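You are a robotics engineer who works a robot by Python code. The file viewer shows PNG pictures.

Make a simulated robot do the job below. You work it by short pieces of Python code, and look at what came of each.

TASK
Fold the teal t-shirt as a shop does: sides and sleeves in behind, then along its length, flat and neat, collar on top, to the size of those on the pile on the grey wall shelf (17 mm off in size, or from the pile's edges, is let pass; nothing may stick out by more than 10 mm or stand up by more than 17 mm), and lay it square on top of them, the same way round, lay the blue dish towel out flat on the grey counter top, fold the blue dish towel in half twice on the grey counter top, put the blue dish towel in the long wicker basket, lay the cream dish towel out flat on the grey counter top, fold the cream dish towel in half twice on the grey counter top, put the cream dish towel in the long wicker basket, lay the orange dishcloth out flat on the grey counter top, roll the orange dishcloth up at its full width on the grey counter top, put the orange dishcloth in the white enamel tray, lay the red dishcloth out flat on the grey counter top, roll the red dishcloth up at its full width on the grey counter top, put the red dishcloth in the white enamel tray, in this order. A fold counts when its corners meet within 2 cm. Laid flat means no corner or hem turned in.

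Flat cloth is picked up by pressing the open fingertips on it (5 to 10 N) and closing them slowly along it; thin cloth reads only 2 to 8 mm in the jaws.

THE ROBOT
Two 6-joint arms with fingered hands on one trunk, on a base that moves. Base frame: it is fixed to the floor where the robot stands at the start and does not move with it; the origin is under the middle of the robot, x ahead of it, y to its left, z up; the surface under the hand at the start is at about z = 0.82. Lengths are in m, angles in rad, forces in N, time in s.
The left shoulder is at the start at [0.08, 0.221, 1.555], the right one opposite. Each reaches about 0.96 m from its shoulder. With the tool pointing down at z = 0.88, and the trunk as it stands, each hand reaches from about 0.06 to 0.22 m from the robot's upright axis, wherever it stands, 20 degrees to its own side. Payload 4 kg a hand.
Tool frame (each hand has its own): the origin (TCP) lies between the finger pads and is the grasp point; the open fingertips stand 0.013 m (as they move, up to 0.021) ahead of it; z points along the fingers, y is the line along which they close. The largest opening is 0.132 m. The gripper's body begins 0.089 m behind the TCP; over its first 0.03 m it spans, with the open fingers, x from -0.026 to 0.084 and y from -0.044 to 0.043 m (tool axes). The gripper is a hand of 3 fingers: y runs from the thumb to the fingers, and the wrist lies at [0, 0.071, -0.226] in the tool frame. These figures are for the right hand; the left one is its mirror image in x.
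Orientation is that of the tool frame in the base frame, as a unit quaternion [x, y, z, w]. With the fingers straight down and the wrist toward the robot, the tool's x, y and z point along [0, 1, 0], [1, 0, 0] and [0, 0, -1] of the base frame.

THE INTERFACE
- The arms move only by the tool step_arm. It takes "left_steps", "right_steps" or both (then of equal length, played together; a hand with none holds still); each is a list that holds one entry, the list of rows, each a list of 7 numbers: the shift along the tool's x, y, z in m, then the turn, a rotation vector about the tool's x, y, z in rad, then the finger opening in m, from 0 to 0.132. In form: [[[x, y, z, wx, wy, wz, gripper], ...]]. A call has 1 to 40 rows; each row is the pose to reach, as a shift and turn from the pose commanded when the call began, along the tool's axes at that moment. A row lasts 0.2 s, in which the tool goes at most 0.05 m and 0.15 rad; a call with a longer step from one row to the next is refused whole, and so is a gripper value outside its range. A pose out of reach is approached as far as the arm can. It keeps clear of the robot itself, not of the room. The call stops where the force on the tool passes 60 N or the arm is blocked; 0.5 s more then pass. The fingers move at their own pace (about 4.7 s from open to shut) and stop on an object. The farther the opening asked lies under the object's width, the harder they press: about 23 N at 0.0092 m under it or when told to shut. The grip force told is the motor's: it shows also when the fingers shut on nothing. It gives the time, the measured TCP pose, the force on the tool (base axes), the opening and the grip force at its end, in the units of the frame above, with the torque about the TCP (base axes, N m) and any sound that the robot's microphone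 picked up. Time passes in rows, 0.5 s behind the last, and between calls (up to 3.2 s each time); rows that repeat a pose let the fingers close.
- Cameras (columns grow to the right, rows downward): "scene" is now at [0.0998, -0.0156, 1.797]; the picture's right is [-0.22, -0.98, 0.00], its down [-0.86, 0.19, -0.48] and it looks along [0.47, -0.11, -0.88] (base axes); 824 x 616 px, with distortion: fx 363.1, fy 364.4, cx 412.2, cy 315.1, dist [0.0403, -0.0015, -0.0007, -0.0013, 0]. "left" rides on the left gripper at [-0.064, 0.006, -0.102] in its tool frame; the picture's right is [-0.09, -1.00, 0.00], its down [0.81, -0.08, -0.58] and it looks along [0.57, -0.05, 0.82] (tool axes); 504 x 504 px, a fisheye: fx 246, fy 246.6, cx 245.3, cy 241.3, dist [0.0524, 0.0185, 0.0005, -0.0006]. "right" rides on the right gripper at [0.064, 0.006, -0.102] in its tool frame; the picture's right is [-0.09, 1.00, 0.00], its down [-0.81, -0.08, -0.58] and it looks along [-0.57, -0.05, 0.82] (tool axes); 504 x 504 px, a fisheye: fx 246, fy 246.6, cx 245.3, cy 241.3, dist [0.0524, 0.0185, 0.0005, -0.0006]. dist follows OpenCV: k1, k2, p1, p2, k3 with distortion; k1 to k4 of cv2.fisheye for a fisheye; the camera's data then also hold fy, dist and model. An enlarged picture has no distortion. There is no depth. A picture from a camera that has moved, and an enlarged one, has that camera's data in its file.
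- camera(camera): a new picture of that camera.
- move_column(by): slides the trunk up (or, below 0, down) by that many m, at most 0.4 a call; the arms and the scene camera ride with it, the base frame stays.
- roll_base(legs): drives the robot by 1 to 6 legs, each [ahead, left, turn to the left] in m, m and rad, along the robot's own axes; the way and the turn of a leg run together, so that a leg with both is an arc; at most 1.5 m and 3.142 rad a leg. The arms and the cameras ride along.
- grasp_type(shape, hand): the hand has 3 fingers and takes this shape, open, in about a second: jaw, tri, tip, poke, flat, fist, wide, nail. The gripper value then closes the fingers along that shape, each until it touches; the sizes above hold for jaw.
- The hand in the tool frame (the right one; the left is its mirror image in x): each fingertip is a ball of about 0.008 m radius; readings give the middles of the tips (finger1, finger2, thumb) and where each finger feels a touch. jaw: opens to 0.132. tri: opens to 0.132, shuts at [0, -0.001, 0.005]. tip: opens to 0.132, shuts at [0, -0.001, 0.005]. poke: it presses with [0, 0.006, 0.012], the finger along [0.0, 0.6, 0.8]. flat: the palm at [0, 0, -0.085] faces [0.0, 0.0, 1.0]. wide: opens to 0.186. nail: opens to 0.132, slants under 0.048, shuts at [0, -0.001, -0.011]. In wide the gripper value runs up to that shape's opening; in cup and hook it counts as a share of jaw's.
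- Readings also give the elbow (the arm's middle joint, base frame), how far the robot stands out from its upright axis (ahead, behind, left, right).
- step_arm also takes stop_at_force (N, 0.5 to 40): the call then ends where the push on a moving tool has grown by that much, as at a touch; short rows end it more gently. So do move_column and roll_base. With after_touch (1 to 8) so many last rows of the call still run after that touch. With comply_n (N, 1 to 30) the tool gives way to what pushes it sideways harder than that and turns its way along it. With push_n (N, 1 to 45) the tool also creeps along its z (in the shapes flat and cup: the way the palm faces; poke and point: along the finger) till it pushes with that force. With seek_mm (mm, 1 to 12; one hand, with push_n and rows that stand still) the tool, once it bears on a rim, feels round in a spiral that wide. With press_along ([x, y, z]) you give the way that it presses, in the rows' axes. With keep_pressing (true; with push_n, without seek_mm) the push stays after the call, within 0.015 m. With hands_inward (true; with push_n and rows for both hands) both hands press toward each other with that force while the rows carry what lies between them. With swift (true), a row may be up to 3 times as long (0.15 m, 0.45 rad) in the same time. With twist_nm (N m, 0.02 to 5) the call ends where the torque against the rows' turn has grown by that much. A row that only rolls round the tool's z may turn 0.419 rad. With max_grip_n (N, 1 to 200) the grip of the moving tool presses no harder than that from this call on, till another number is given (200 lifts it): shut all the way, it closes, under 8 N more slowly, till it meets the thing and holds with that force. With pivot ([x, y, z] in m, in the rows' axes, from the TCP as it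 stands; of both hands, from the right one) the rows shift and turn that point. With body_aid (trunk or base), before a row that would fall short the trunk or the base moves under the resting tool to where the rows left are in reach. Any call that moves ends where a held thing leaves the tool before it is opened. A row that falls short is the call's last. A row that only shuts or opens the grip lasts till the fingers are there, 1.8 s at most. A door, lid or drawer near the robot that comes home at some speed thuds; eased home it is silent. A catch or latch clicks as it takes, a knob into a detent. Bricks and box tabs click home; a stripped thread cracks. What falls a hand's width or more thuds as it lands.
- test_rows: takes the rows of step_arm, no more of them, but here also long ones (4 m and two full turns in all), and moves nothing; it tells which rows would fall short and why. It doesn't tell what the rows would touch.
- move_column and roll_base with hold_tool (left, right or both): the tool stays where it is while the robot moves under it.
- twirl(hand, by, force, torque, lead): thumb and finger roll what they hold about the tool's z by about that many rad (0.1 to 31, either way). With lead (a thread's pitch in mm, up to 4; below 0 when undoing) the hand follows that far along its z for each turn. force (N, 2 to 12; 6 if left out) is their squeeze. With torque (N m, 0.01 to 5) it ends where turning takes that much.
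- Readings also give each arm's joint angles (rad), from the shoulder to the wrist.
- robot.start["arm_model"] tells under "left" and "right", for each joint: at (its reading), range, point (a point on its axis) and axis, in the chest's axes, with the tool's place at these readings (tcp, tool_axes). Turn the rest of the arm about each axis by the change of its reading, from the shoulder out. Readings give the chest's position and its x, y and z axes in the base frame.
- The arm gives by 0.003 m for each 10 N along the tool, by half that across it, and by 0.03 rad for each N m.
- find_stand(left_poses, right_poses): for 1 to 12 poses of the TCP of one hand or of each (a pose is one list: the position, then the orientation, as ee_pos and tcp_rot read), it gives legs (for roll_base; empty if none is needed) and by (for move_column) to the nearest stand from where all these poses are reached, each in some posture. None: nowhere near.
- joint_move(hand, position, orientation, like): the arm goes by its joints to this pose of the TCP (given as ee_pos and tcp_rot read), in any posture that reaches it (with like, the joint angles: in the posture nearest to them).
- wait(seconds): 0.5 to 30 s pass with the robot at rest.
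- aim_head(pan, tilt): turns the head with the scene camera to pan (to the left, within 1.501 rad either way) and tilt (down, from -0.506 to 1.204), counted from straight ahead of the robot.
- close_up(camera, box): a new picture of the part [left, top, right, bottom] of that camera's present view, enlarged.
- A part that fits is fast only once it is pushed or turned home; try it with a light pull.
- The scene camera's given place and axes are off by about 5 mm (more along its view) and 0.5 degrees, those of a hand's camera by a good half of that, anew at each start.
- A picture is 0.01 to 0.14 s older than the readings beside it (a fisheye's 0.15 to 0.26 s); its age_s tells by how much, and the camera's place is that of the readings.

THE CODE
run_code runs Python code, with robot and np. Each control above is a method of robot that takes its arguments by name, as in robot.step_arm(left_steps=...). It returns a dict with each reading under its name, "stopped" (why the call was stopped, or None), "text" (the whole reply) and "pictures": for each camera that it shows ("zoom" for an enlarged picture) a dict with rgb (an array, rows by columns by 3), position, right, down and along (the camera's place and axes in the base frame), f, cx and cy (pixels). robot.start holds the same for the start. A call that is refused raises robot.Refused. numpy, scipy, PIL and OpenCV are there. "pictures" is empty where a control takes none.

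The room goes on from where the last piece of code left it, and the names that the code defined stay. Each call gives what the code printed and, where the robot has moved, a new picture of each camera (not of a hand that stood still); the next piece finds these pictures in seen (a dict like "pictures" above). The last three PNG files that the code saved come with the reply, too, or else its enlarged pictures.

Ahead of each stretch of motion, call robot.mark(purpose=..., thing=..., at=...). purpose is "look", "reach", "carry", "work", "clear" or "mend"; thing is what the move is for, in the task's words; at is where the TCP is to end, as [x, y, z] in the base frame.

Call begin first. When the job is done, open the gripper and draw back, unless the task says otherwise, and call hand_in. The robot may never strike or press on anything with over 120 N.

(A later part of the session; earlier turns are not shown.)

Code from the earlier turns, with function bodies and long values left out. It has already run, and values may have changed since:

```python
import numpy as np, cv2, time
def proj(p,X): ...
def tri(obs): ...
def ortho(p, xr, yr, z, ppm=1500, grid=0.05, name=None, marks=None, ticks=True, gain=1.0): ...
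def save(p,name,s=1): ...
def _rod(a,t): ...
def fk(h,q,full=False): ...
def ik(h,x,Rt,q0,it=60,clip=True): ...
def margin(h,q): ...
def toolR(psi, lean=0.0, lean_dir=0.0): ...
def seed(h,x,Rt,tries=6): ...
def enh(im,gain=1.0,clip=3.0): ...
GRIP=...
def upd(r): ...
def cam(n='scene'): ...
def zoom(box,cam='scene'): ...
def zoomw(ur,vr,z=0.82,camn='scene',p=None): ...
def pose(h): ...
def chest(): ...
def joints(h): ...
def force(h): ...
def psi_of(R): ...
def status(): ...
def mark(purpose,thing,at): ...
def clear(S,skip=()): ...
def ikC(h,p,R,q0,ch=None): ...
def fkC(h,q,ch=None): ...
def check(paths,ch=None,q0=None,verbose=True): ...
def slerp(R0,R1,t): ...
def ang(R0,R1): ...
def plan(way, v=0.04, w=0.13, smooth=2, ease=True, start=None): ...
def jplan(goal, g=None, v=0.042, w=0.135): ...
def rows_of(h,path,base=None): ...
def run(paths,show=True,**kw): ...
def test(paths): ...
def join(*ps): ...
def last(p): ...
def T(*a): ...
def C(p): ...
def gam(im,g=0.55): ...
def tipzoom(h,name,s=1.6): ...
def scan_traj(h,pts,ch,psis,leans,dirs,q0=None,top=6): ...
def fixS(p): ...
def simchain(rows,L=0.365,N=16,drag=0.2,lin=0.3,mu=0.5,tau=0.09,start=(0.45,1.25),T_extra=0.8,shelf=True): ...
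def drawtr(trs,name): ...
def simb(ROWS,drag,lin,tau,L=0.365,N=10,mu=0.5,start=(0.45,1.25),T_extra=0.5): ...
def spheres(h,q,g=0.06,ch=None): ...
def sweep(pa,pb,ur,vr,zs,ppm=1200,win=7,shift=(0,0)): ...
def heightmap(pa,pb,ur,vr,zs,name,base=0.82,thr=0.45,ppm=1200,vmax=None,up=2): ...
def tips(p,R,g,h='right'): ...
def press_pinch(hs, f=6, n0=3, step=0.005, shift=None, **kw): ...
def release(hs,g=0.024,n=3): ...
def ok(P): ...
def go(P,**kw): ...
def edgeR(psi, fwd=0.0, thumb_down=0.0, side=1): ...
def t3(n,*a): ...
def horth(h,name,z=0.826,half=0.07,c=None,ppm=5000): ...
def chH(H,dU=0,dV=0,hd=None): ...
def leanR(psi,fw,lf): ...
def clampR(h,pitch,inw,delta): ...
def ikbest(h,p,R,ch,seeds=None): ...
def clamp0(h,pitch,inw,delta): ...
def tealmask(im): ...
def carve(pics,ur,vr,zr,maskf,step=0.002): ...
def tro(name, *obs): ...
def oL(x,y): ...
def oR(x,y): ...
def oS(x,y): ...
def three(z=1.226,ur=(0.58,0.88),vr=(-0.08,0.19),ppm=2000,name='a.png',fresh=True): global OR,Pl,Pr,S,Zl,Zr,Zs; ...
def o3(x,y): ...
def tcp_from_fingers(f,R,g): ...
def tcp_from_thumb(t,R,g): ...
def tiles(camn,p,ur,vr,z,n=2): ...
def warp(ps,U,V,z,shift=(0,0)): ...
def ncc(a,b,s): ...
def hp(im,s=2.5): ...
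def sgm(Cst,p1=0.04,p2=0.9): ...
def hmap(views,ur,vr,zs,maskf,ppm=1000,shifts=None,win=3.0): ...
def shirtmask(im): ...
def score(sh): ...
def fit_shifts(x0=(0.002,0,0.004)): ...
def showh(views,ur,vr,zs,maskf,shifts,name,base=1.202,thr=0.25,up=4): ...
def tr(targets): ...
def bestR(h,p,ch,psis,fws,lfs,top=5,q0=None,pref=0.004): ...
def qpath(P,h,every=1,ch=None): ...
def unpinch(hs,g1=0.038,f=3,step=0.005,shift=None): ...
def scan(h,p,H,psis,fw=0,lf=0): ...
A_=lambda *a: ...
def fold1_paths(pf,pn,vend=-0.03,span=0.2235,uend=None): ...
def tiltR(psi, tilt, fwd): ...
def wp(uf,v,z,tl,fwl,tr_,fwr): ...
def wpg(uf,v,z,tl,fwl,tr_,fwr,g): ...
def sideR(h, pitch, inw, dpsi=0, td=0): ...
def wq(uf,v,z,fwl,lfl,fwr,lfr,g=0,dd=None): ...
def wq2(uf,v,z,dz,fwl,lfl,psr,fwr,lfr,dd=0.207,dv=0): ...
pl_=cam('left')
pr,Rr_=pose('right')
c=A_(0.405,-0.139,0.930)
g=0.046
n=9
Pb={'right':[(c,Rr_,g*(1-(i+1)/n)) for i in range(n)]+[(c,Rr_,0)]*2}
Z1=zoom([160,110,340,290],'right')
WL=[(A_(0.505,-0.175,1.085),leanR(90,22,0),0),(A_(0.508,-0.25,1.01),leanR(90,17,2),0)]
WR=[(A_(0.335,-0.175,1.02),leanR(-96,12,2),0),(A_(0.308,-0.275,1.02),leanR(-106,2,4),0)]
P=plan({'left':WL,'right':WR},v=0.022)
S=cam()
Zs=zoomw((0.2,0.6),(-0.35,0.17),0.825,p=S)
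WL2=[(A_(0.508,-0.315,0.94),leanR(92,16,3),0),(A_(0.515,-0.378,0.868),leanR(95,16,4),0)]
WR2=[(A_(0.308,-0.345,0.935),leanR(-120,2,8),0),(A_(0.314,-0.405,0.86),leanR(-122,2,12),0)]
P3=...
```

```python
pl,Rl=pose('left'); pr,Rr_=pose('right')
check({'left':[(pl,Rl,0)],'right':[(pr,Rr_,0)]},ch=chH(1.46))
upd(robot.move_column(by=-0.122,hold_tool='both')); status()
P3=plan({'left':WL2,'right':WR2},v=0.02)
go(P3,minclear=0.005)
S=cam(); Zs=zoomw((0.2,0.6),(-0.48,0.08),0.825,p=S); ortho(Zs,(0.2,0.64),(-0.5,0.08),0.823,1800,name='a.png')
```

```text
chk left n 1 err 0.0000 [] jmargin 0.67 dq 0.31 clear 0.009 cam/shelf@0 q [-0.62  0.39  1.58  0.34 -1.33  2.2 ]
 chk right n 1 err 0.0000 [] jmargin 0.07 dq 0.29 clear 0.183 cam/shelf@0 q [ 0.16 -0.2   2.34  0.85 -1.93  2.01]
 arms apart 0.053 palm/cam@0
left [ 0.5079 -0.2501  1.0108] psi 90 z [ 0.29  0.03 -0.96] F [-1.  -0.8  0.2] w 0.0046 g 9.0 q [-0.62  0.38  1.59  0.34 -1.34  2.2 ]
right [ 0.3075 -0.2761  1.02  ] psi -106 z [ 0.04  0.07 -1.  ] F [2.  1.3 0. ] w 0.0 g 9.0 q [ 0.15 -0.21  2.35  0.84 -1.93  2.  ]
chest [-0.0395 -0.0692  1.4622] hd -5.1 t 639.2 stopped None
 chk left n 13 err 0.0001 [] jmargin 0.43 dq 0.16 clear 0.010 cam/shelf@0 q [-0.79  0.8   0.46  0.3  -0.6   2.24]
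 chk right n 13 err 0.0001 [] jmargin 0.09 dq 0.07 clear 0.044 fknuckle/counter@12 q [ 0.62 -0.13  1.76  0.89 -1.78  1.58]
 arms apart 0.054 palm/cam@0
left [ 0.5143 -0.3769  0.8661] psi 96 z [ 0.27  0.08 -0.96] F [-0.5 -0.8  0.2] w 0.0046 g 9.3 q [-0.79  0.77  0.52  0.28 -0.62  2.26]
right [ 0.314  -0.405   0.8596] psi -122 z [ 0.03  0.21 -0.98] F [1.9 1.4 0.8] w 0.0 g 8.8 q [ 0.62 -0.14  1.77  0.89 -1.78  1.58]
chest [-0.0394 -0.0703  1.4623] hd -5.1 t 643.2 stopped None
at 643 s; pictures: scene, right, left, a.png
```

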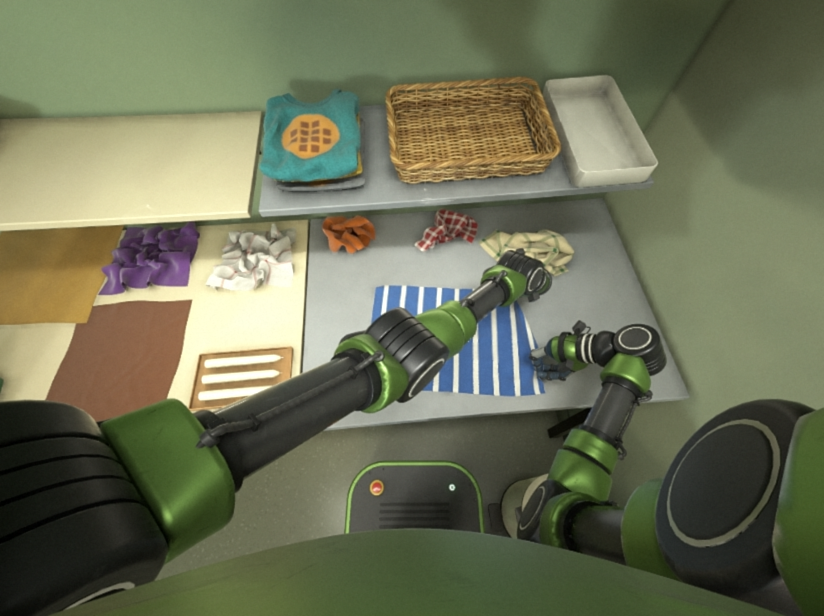

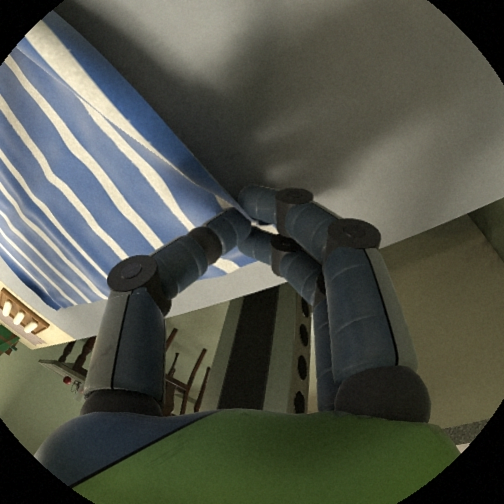

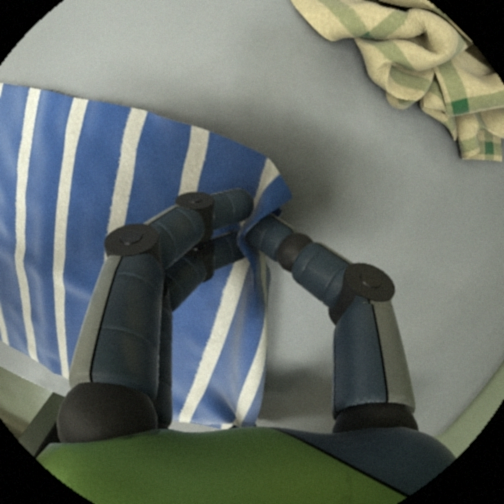

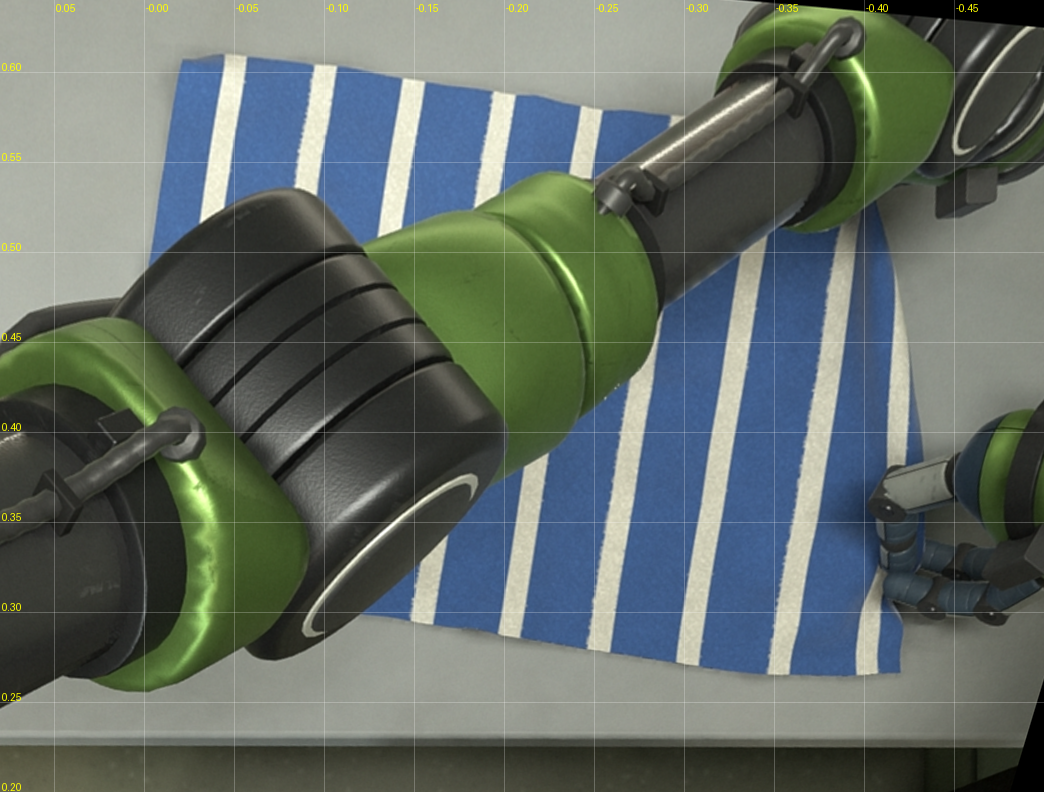

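```python
pl,Rl=pose('left'); pr,Rr_=pose('right')
Pa=plan({'left':[(A_(0.514,-0.366,0.848),leanR(97,15,-3),0)],'right':[(A_(0.313,-0.414,0.846),leanR(-120,2,12),0)]},v=0.007)
Pb={'left':[(Pa['left'][-1][0]+A_(0,-0.004*i,0),Pa['left'][-1][1],g) for i,g in enumerate((0.014,0.02,0.027,0.034))],
    'right':[(Pa['right'][-1][0],Pa['right'][-1][1],g) for g in (0.014,0.02,0.026,0.03)]}
Pc=plan({'left':[(A_(0.508,-0.37,0.885),leanR(97,15,0),0.034),(A_(0.48,-0.15,0.91),leanR(90,8,0),0.034),(A_(0.47,0.06,0.90),leanR(90,4,0),0.034)],
         'right':[(A_(0.315,-0.425,0.88),leanR(-120,4,8),0.03),(A_(0.38,-0.46,0.90),leanR(-118,6,2),0.03),(A_(0.47,-0.46,0.89),leanR(-112,4,0),0.03)]},v=[0.015,0.04,0.04],start=last(Pb))
mark('clear','blue dish towel',[0.47,0.06,0.90])
go(join(Pa,Pb,Pc),minclear=0.004)
S=cam(); Zs=zoomw((0.2,0.6),(-0.48,0.08),0.825,p=S); ortho(Zs,(0.2,0.64),(-0.5,0.08),0.823,1800,name='a.png')
horth('right','r.png',0.823,0.1,c=(0.5,-0.42))
```

```text
chk left n 26 err 0.0001 [] jmargin 0.35 dq 0.17 clear 0.035 fknuckle/counter@9 q [ 0.06  0.05  1.74  0.7  -1.66  1.69]
 chk right n 26 err 0.0001 [] jmargin 0.20 dq 0.06 clear 0.029 fknuckle/counter@9 q [ 0.42  0.24  1.46  0.73 -1.7   1.52]
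 arms apart 0.077 palm/cam@0
left [0.4702 0.0604 0.9   ] psi 90 z [ 0.07 -0.01 -1.  ] F [ 0.1 -1.3  0.1] w 0.0342 g 0.0 q [ 0.06  0.04  1.75  0.71 -1.66  1.68]
right [ 0.4697 -0.4591  0.8907] psi -112 z [ 0.07  0.   -1.  ] F [ 1.   0.8 -0.2] w 0.0296 g 0.1 q [ 0.42  0.23  1.48  0.73 -1.71  1.52]
chest [-0.0391 -0.0685  1.4624] hd -5.1 t 649.5 stopped None
at 650 s; pictures: scene, right, left, a.png, r.png
```

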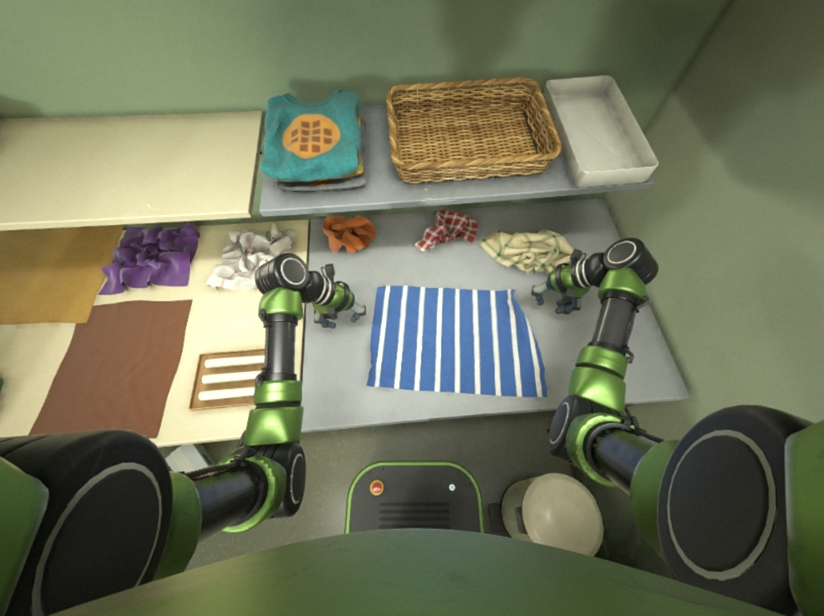

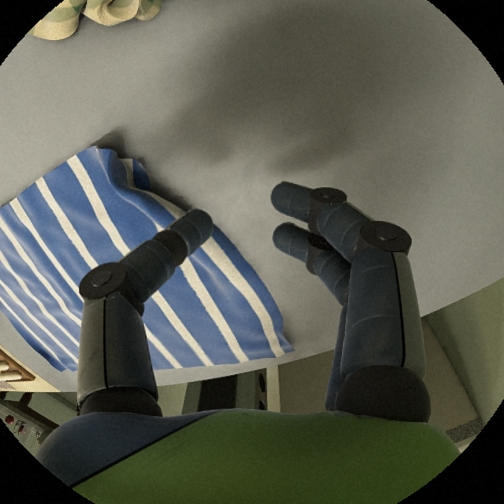

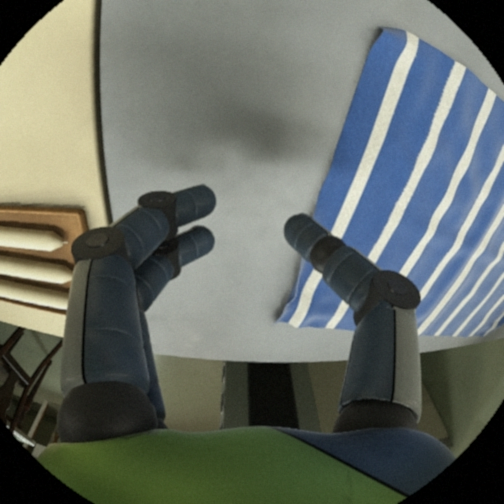

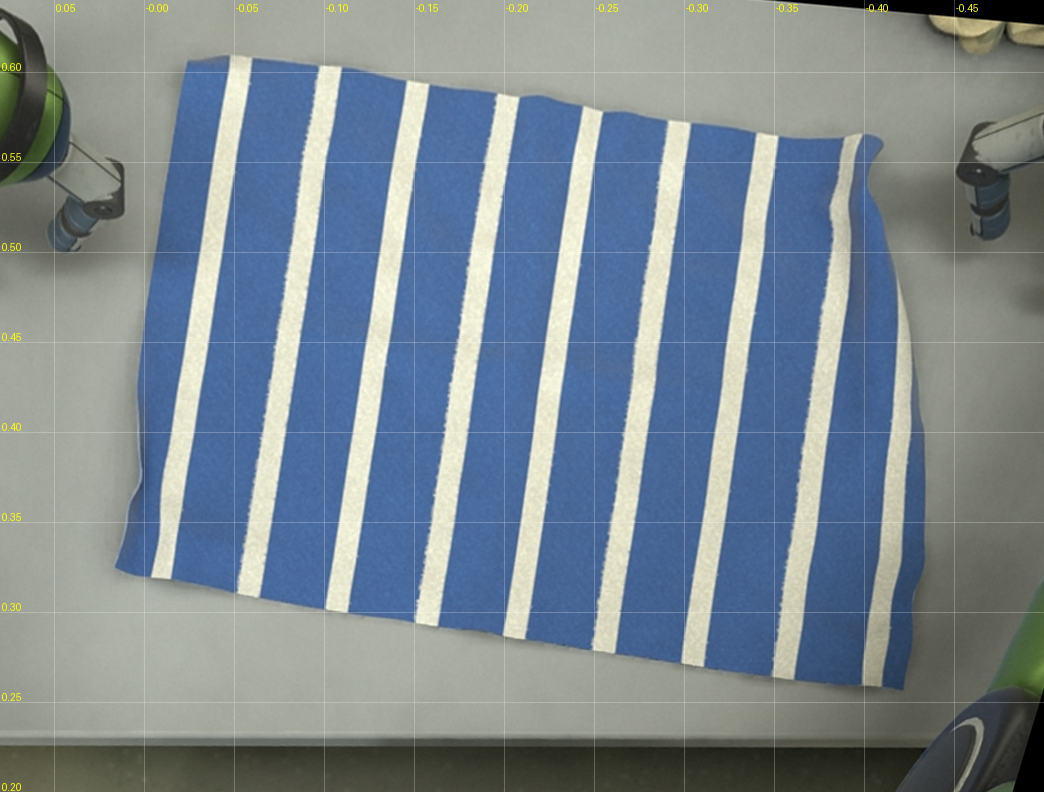

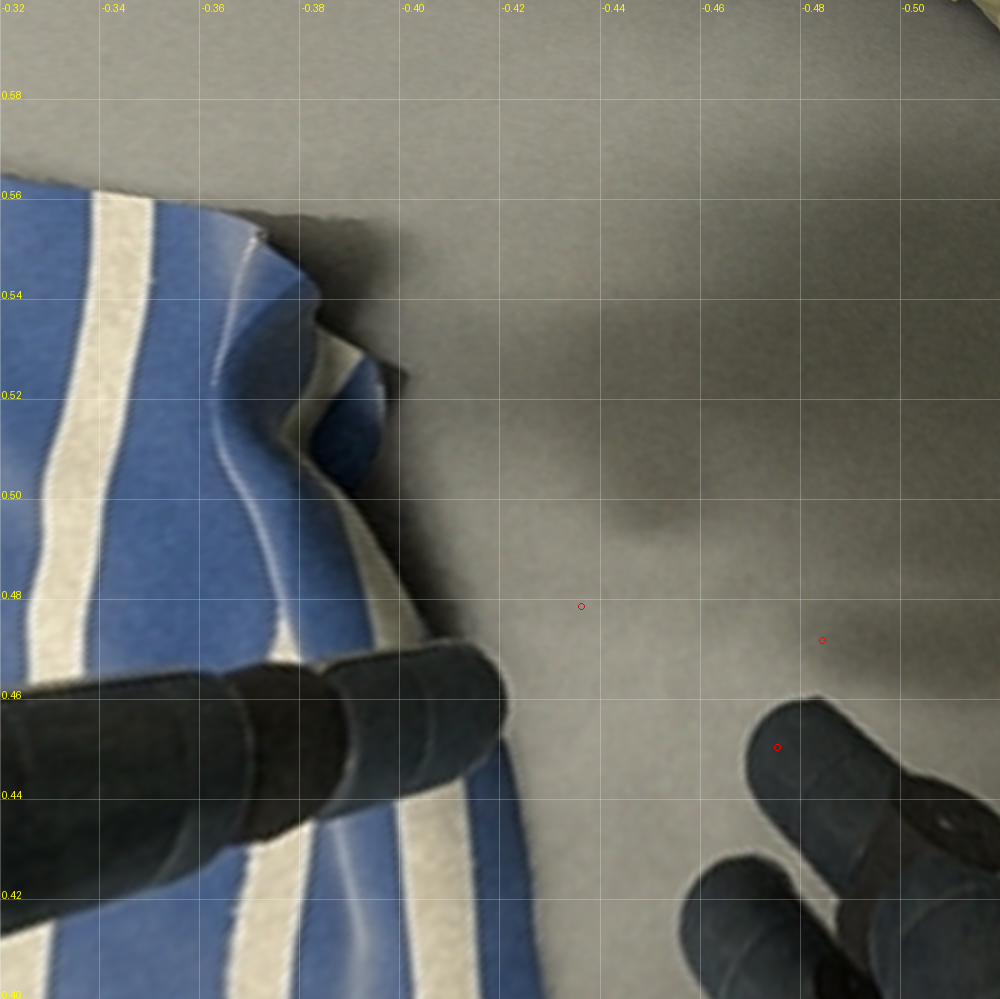

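```python
RR=edgeR(-100,0,0.3); g=0.045
def cf(u,v,z): 
    c=tcp_from_fingers(A_(u,v,0.835),RR,g); c[2]=z; return c
P=plan({'right':[(cf(0.505,-0.44,0.88),RR,g),(cf(0.511,-0.42,0.857),RR,g),(cf(0.516,-0.382,0.851),RR,g),(cf(0.515,-0.387,0.840),RR,g)]},v=[0.015,0.012,0.008,0.004],smooth=1)
mark('work','blue dish towel',cf(0.515,-0.387,0.836))
go(P)
Z1=zoom([150,100,370,320],'right'); save(enh(Z1['rgb']),'z1.png')
```

```text
chk right n 16 err 0.0001 [] jmargin 0.28 dq 0.05 clear 0.024 wrist/shelf@4 q [ 0.17  0.37  1.14  0.69 -1.58  1.46]
 arms apart 0.279 tknuckle/tknuckle@12
left [0.4705 0.0606 0.8999] psi 90 z [ 0.07 -0.   -1.  ] F [-0.1 -1.2  0. ] w 0.0342 g 0.0 q [ 0.06  0.04  1.75  0.7  -1.66  1.68]
right [ 0.5209 -0.3568  0.8403] psi -100 z [-0.   -0.01 -1.  ] F [ 1.5  1.3 -0.5] w 0.0438 g 0.1 q [ 0.17  0.35  1.16  0.69 -1.58  1.47]
chest [-0.0387 -0.0683  1.4624] hd -5.1 t 653.1 stopped None
at 653 s; pictures: scene, right, z1.png
```

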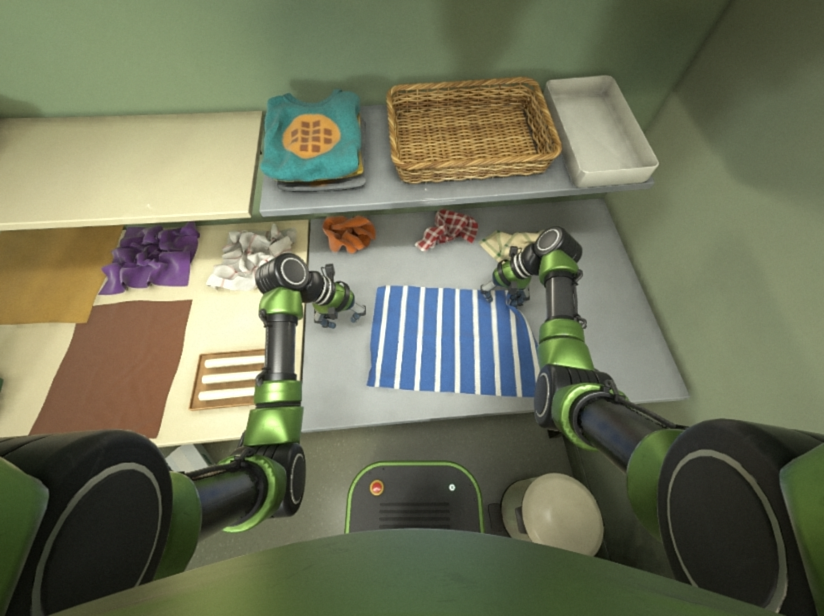

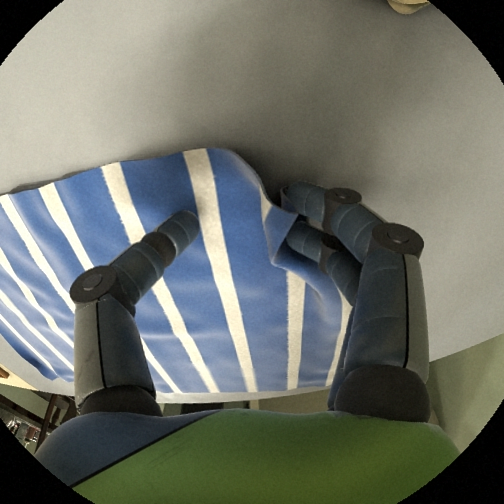

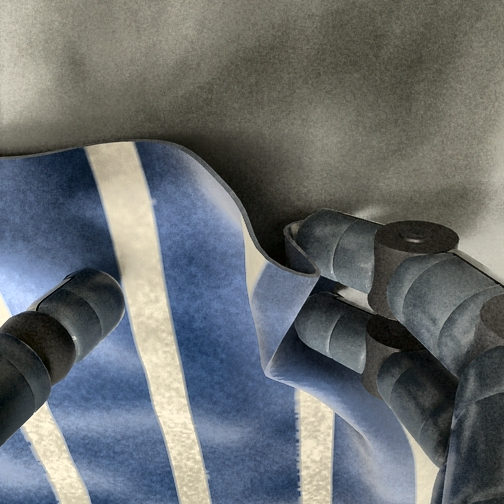

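```python
p,R=pose('right'); y=R[:,1].copy(); y[2]=0
n=13; dg=0.062
P={'right':[(p,R,g)]*5+[(p+y*dg/2*(i+1)/n,R,g+dg*(i+1)/n) for i in range(n)]+[(p+y*dg/2,R,g+dg)]}
run(P,push_n=5)
S=cam(); Zs=zoomw((0.2,0.6),(-0.48,0.08),0.825,p=S); ortho(Zs,(0.2,0.64),(-0.5,0.08),0.823,1800,name='a.png')
```

```text
left [0.4701 0.0607 0.9   ] psi 90 z [ 0.07 -0.   -1.  ] F [-0.  -1.5  0.1] w 0.0342 g 0.1 q [ 0.06  0.04  1.74  0.7  -1.66  1.68]
right [ 0.5164 -0.388   0.8349] psi -100 z [ 0.   -0.01 -1.  ] F [0.8 0.3 7.6] w 0.1018 g 4.0 q [ 0.23  0.37  1.12  0.68 -1.6   1.4 ]
chest [-0.0397 -0.068   1.4625] hd -5.1 t 657.6 stopped None
at 658 s; pictures: scene, right, a.png
```

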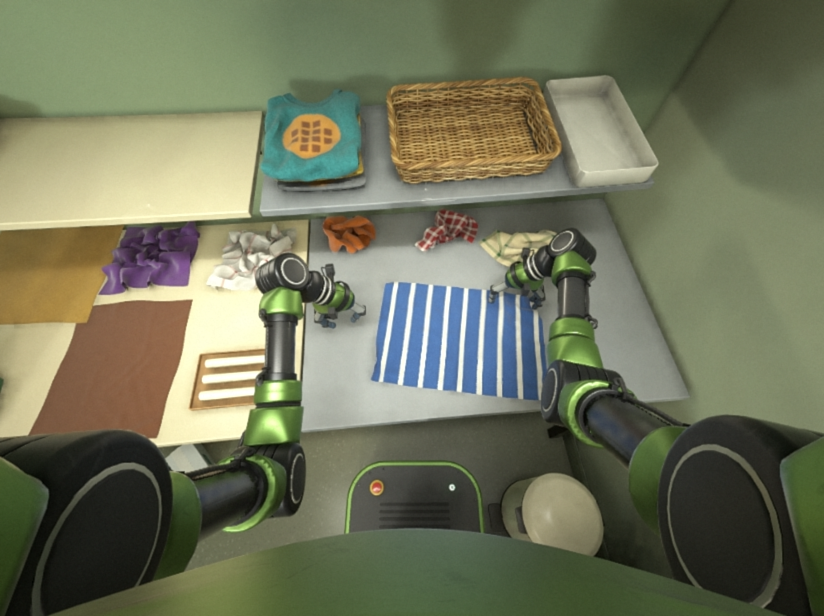

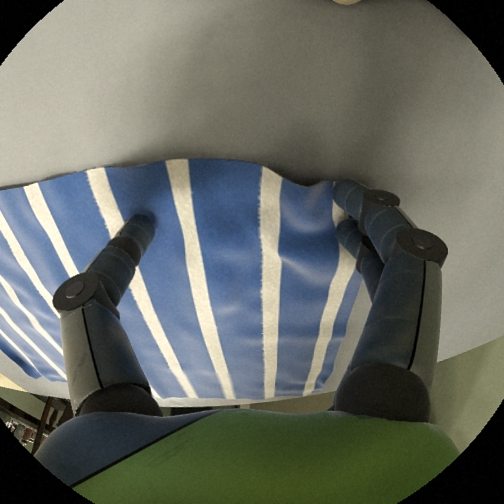

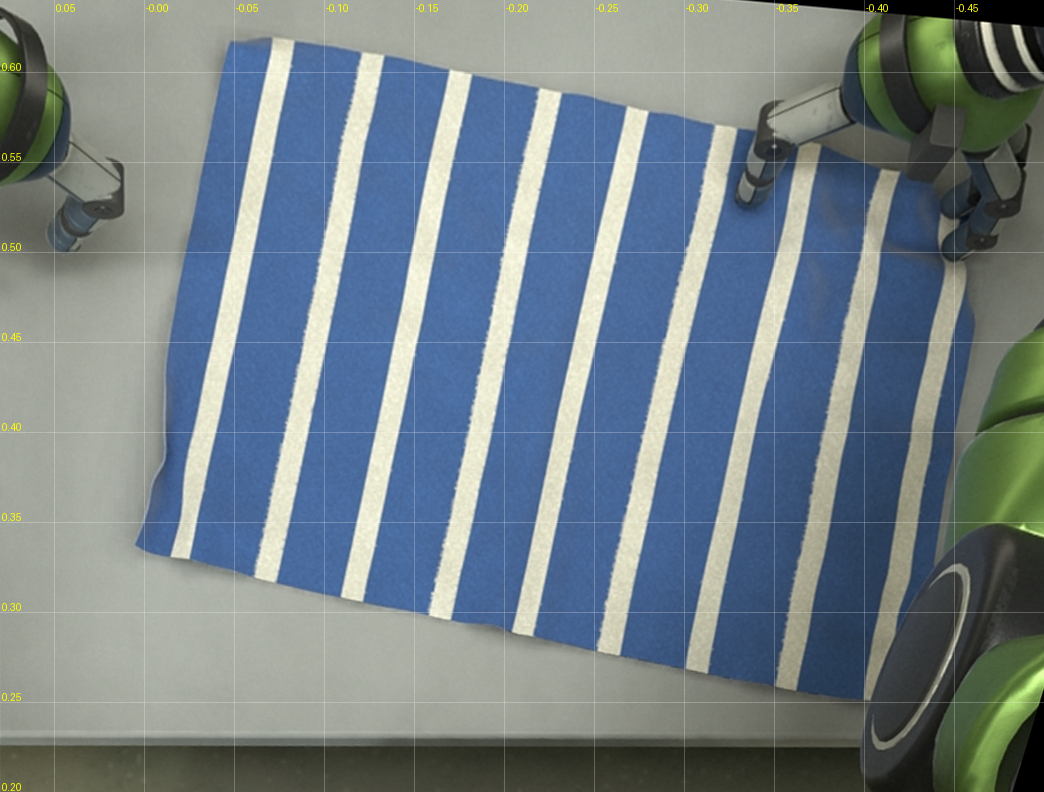

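```python
p,R=pose('right'); g=GRIP['right']
Pa={'right':[(p+A_(0,0,0.006),R,g),(p+A_(0,0,0.014),R,g),(p+A_(-0.002,0,0.024),R,g)]}
Pb=plan({'right':[(A_(0.48,-0.40,0.875),edgeR(-100,2,0.5),0.08)]},v=0.012,start=last(Pa))
mark('clear','blue dish towel',[0.48,-0.40,0.875])
go(join(Pa,Pb))
horth('right','r.png',0.823,0.07,c=(0.51,-0.43))
S=cam(); Z2=zoomw((0.31,0.45),(-0.05,0.03),0.825,p=S); save(enh(Z2['rgb']),'z2.png')
Z3=zoom([260,220,380,340],'left'); save(enh(Z3['rgb']),'z3.png')
```

```text
chk right n 9 err 0.0001 [] jmargin 0.27 dq 0.05 clear 0.030 wrist/shelf@2 q [ 0.28  0.26  1.4   0.69 -1.73  1.45]
 arms apart 0.297 tknuckle/tknuckle@2
left [0.4705 0.0605 0.8999] psi 90 z [ 0.07 -0.   -1.  ] F [-0.2 -1.2  0. ] w 0.0342 g 0.0 q [ 0.06  0.04  1.75  0.7  -1.66  1.68]
right [ 0.4792 -0.3997  0.8722] psi -100 z [ 0.03 -0.01 -1.  ] F [ 1.4  0.8 -0.2] w 0.0798 g 0.0 q [ 0.28  0.25  1.41  0.7  -1.74  1.45]
chest [-0.039  -0.0683  1.4624] hd -5.1 t 660.2 stopped None
at 660 s; pictures: scene, right, r.png, z2.png, z3.png
```

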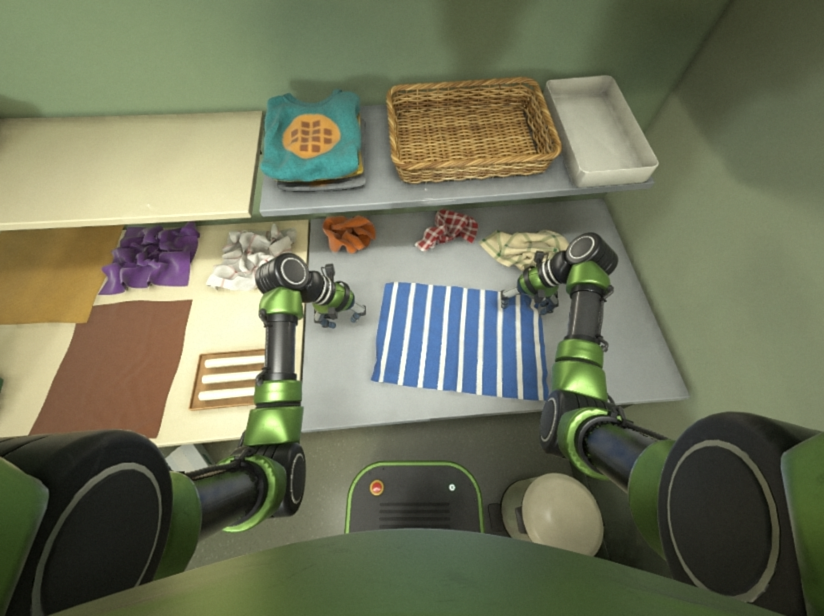

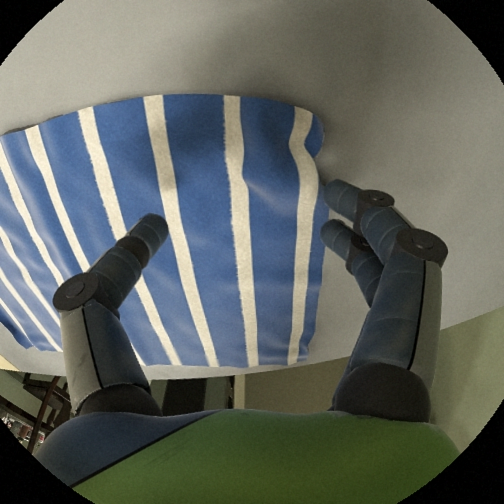

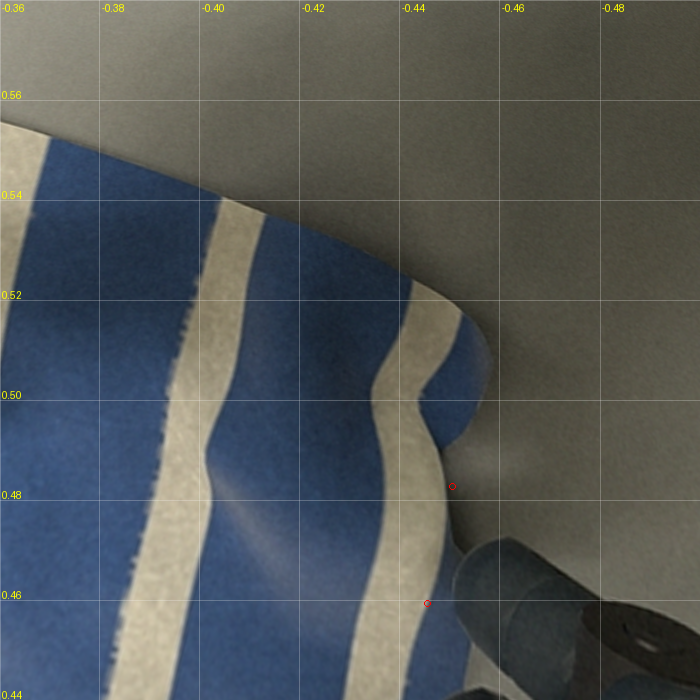

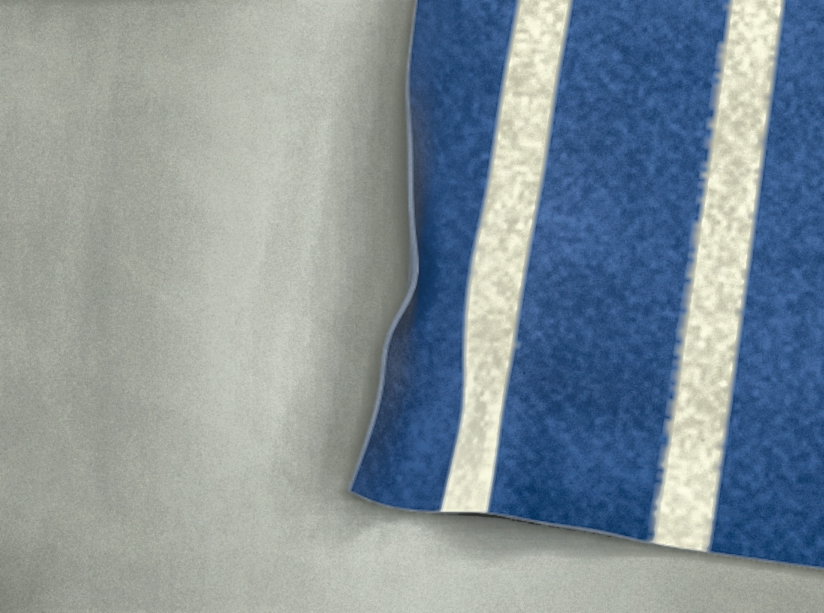

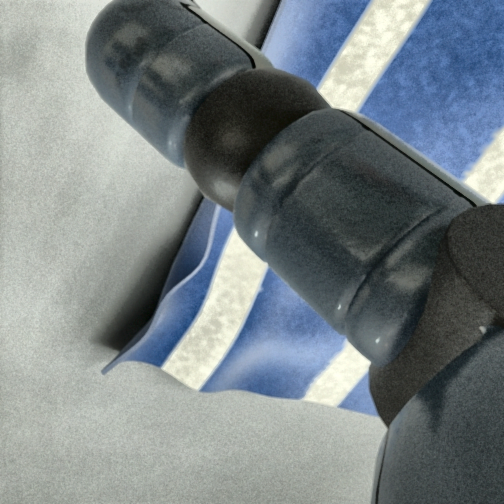

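```python
Z1=zoom([270,80,350,160],'right'); save(enh(Z1['rgb']),'z1.png')
Z2=zoomw((0.47,0.56),(-0.48,-0.40),0.825,p=S); save(enh(Z2['rgb']),'z2.png')
pl_=cam('left'); Z3=zoomw((0.46,0.58),(-0.50,-0.38),0.825,camn='left',p=pl_); save(enh(Z3['rgb']),'z3.png')
```

```text
Traceback (most recent call last):
  File "code246", line 3, in <module>
    pl_=cam('left'); Z3=zoomw((0.46,0.58),(-0.50,-0.38),0.825,camn='left',p=pl_); save(enh(Z3['rgb']),'z3.png')
                        ~~~~~^^^^^^^^^^^^^^^^^^^^^^^^^^^^^^^^^^^^^^^^^^^^^^^^^^^
Refused: 545 is not a number from 0 to 504
at 660 s; pictures: z1.png, z2.png
```

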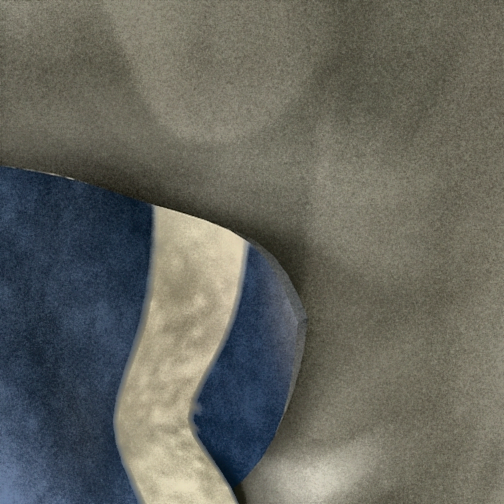

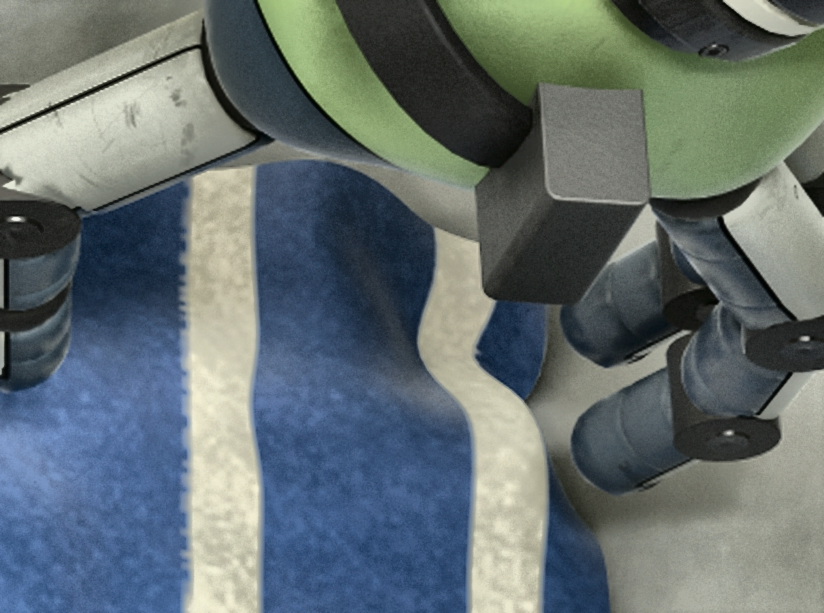

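```python
pf=(0.550,-0.266); pn=(0.310,-0.2135)
for H in (1.44,1.42,1.40,1.38):
    print(H)
    check({'left':[(A_(*pf,0.834),edgeR(82,0,1.2),0.036)],'right':[(A_(*pn,0.834),edgeR(-102,0,1.2),0.036)]},ch=chH(H))
    check({'left':[(A_(*pf,0.852),edgeR(82,2,1.2),0.036)],'right':[(A_(*pn,0.852),edgeR(-102,0,1.2),0.036)]},ch=chH(H))
```

```text
1.44
 chk left n 1 err 0.0001 [] jmargin 0.32 dq 1.39 clear 0.022 wrist/shelf@0 q [-0.51  0.84  0.36  0.73 -1.    1.69]
 chk right n 1 err 0.0000 [] jmargin 0.53 dq 0.52 clear 0.029 tknuckle/counter@0 q [-0.15 -0.27  1.93  0.65 -1.47  1.83]
 arms apart 0.111 palm/cam@0
 chk left n 1 err 0.0001 [] jmargin 0.61 dq 1.10 clear 0.006 wrist/shelf@0 q [-0.52  0.72  0.65  0.66 -1.1   1.8 ]
 chk right n 1 err 0.0000 [] jmargin 0.49 dq 0.58 clear 0.047 tknuckle/counter@0 q [-0.15 -0.27  1.98  0.65 -1.52  1.87]
 arms apart 0.107 palm/cam@0
1.42
 chk left n 1 err 0.0000 [] jmargin 0.55 dq 1.17 clear 0.022 wrist/shelf@0 q [-0.51  0.76  0.58  0.68 -1.1   1.79]
 chk right n 1 err 0.0000 [] jmargin 0.49 dq 0.58 clear 0.029 tknuckle/counter@0 q [-0.15 -0.27  1.99  0.65 -1.52  1.87]
 arms apart 0.111 palm/cam@0
 chk left n 1 err 0.0000 [] jmargin 0.73 dq 0.98 clear 0.006 wrist/shelf@0 q [-0.52  0.69  0.76  0.64 -1.16  1.86]
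 chk right n 1 err 0.0000 [] jmargin 0.44 dq 0.63 clear 0.047 tknuckle/counter@0 q [-0.15 -0.27  2.04  0.65 -1.56  1.9 ]
 arms apart 0.107 palm/cam@0
1.4
 chk left n 1 err 0.0000 [] jmargin 0.67 dq 1.04 clear 0.022 wrist/shelf@0 q [-0.51  0.73  0.71  0.65 -1.18  1.86]
 chk right n 1 err 0.0000 [] jmargin 0.44 dq 0.64 clear 0.029 tknuckle/counter@0 q [-0.15 -0.27  2.04  0.65 -1.57  1.91]
 arms apart 0.111 fore/wrist@0
 chk left n 1 err 0.0000 [] jmargin 0.78 dq 0.89 clear 0.006 wrist/shelf@0 q [-0.52  0.67  0.85  0.62 -1.22  1.9 ]
 chk right n 1 err 0.0000 [] jmargin 0.40 dq 0.68 clear 0.047 tknuckle/counter@0 q [-0.15 -0.26  2.09  0.65 -1.61  1.94]
 arms apart 0.106 fore/palm@0
1.38
 chk left n 1 err 0.0000 [] jmargin 0.77 dq 0.94 clear 0.022 wrist/shelf@0 q [-0.51  0.7   0.81  0.63 -1.24  1.91]
 chk right n 1 err 0.0000 [] jmargin 0.39 dq 0.69 clear 0.029 tknuckle/counter@0 q [-0.15 -0.26  2.1   0.65 -1.62  1.94]
 arms apart 0.109 fore/wrist@0
 chk left n 1 err 0.0000 [] jmargin 0.73 dq 0.82 clear 0.006 wrist/shelf@0 q [-0.52  0.66  0.93  0.61 -1.28  1.94]
 chk right n 1 err 0.0000 [] jmargin 0.35 dq 0.74 clear 0.047 tknuckle/counter@0 q [-0.15 -0.25  2.14  0.65 -1.66  1.97]
 arms apart 0.098 fore/palm@0
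at 660 s; pictures: none, as the robot has not moved
```

```python
RL=edgeR(79,0,-3); g=0.03
def lf_(u,v,z):
    c=tcp_from_fingers(A_(u,v,0.835),RL,g); c[2]=z; return c
mark('work','blue dish towel',lf_(0.385,-0.010,0.835))
P=plan({'left':[(lf_(0.40,-0.04,0.885),RL,g),(lf_(0.392,-0.045,0.862),RL,g)],
        'right':[(A_(0.38,-0.29,0.885),edgeR(-101,0,1.2),0.045),(A_(*pn,0.882),edgeR(-102,0,1.2),0.036)]},v=0.03)
go(P,show=False)
upd(robot.move_column(by=-0.025))
pl,Rl=pose('left'); print(pl)
P=plan({'left':[(lf_(0.385,-0.011,0.8365),RL,g)]},v=0.007)
go(P,show=False)
run({'left':[P['left'][-1]]*5+[(lf_(0.3846,-0.009,0.8365),RL,g),(lf_(0.384,-0.007,0.8365),RL,g)]},push_n=5)
pl,Rl=pose('left')
Pa={'left':[(pl+A_(0,0,0.006),Rl,g),(pl+A_(0,0,0.015),Rl,g),(pl+A_(0.003,-0.003,0.027),Rl,g)]}
Pb=plan({'left':[(A_(0.50,-0.14,0.868),edgeR(80,4,1.2),0.036),(A_(*pf,0.851),edgeR(81,3,1.2),0.036)]},v=0.035,start=last(Pa))
mark('reach','blue dish towel',[*pf,0.851])
go(join(Pa,Pb),minclear=0.004)
horth('left','l.png',0.822,0.06); horth('right','r.png',0.822,0.06)
S=cam(); Zs=zoomw((0.2,0.6),(-0.48,0.08),0.825,p=S); ortho(Zs,(0.2,0.64),(-0.5,0.08),0.823,1800,name='a.png')
```

```text
chk left n 11 err 0.0001 [] jmargin 0.35 dq 0.06 clear 0.055 fknuckle/counter@10 q [-0.27 -0.03  1.7   0.74 -1.53  1.77]
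 chk right n 11 err 0.0000 [] jmargin 0.27 dq 0.09 clear 0.065 wrist/shelf@0 q [-0.15 -0.27  2.01  0.65 -1.53  1.88]
 arms apart 0.038 tknuckle/tknuckle@9
[ 0.3879 -0.0675  0.8367]
 chk left n 7 err 0.0001 [] jmargin 0.42 dq 0.02 clear 0.029 fknuckle/counter@6 q [-0.19 -0.07  1.75  0.75 -1.59  1.71]
 arms apart 0.042 tknuckle/tknuckle@0
left [ 0.3808 -0.0296  0.8358] psi 79 z [-0.01 -0.05 -1.  ] F [ 0.4 -2.8  4.5] w 0.0298 g 0.1 q [-0.18 -0.08  1.76  0.74 -1.6   1.7 ]
right [ 0.3099 -0.2133  0.8555] psi -102 z [ 0.   -0.03 -1.  ] F [1.4 0.6 0.3] w 0.0362 g 0.0 q [-0.16 -0.28  2.01  0.64 -1.52  1.89]
chest [-0.0409 -0.0683  1.4366] hd -5.1 t 667.7 stopped None
 chk left n 14 err 0.0001 [] jmargin 0.36 dq 0.18 clear 0.008 wrist/shelf@13 q [-0.52  0.71  0.68  0.66 -1.11  1.79]
 arms apart 0.058 tknuckle/tknuckle@1
left [ 0.5491 -0.2652  0.8503] psi 81 z [ 0.05  0.01 -1.  ] F [-0.1 -1.2 -0.2] w 0.035 g 0.1 q [-0.52  0.67  0.75  0.65 -1.13  1.81]
right [ 0.3099 -0.2136  0.8556] psi -102 z [ 0.   -0.03 -1.  ] F [1.1 0.8 0.4] w 0.0362 g 0.1 q [-0.16 -0.28  2.02  0.64 -1.52  1.89]
chest [-0.0394 -0.0689  1.4365] hd -5.1 t 671.2 stopped None
at 671 s; pictures: scene, right, left, l.png, r.png, a.png
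```

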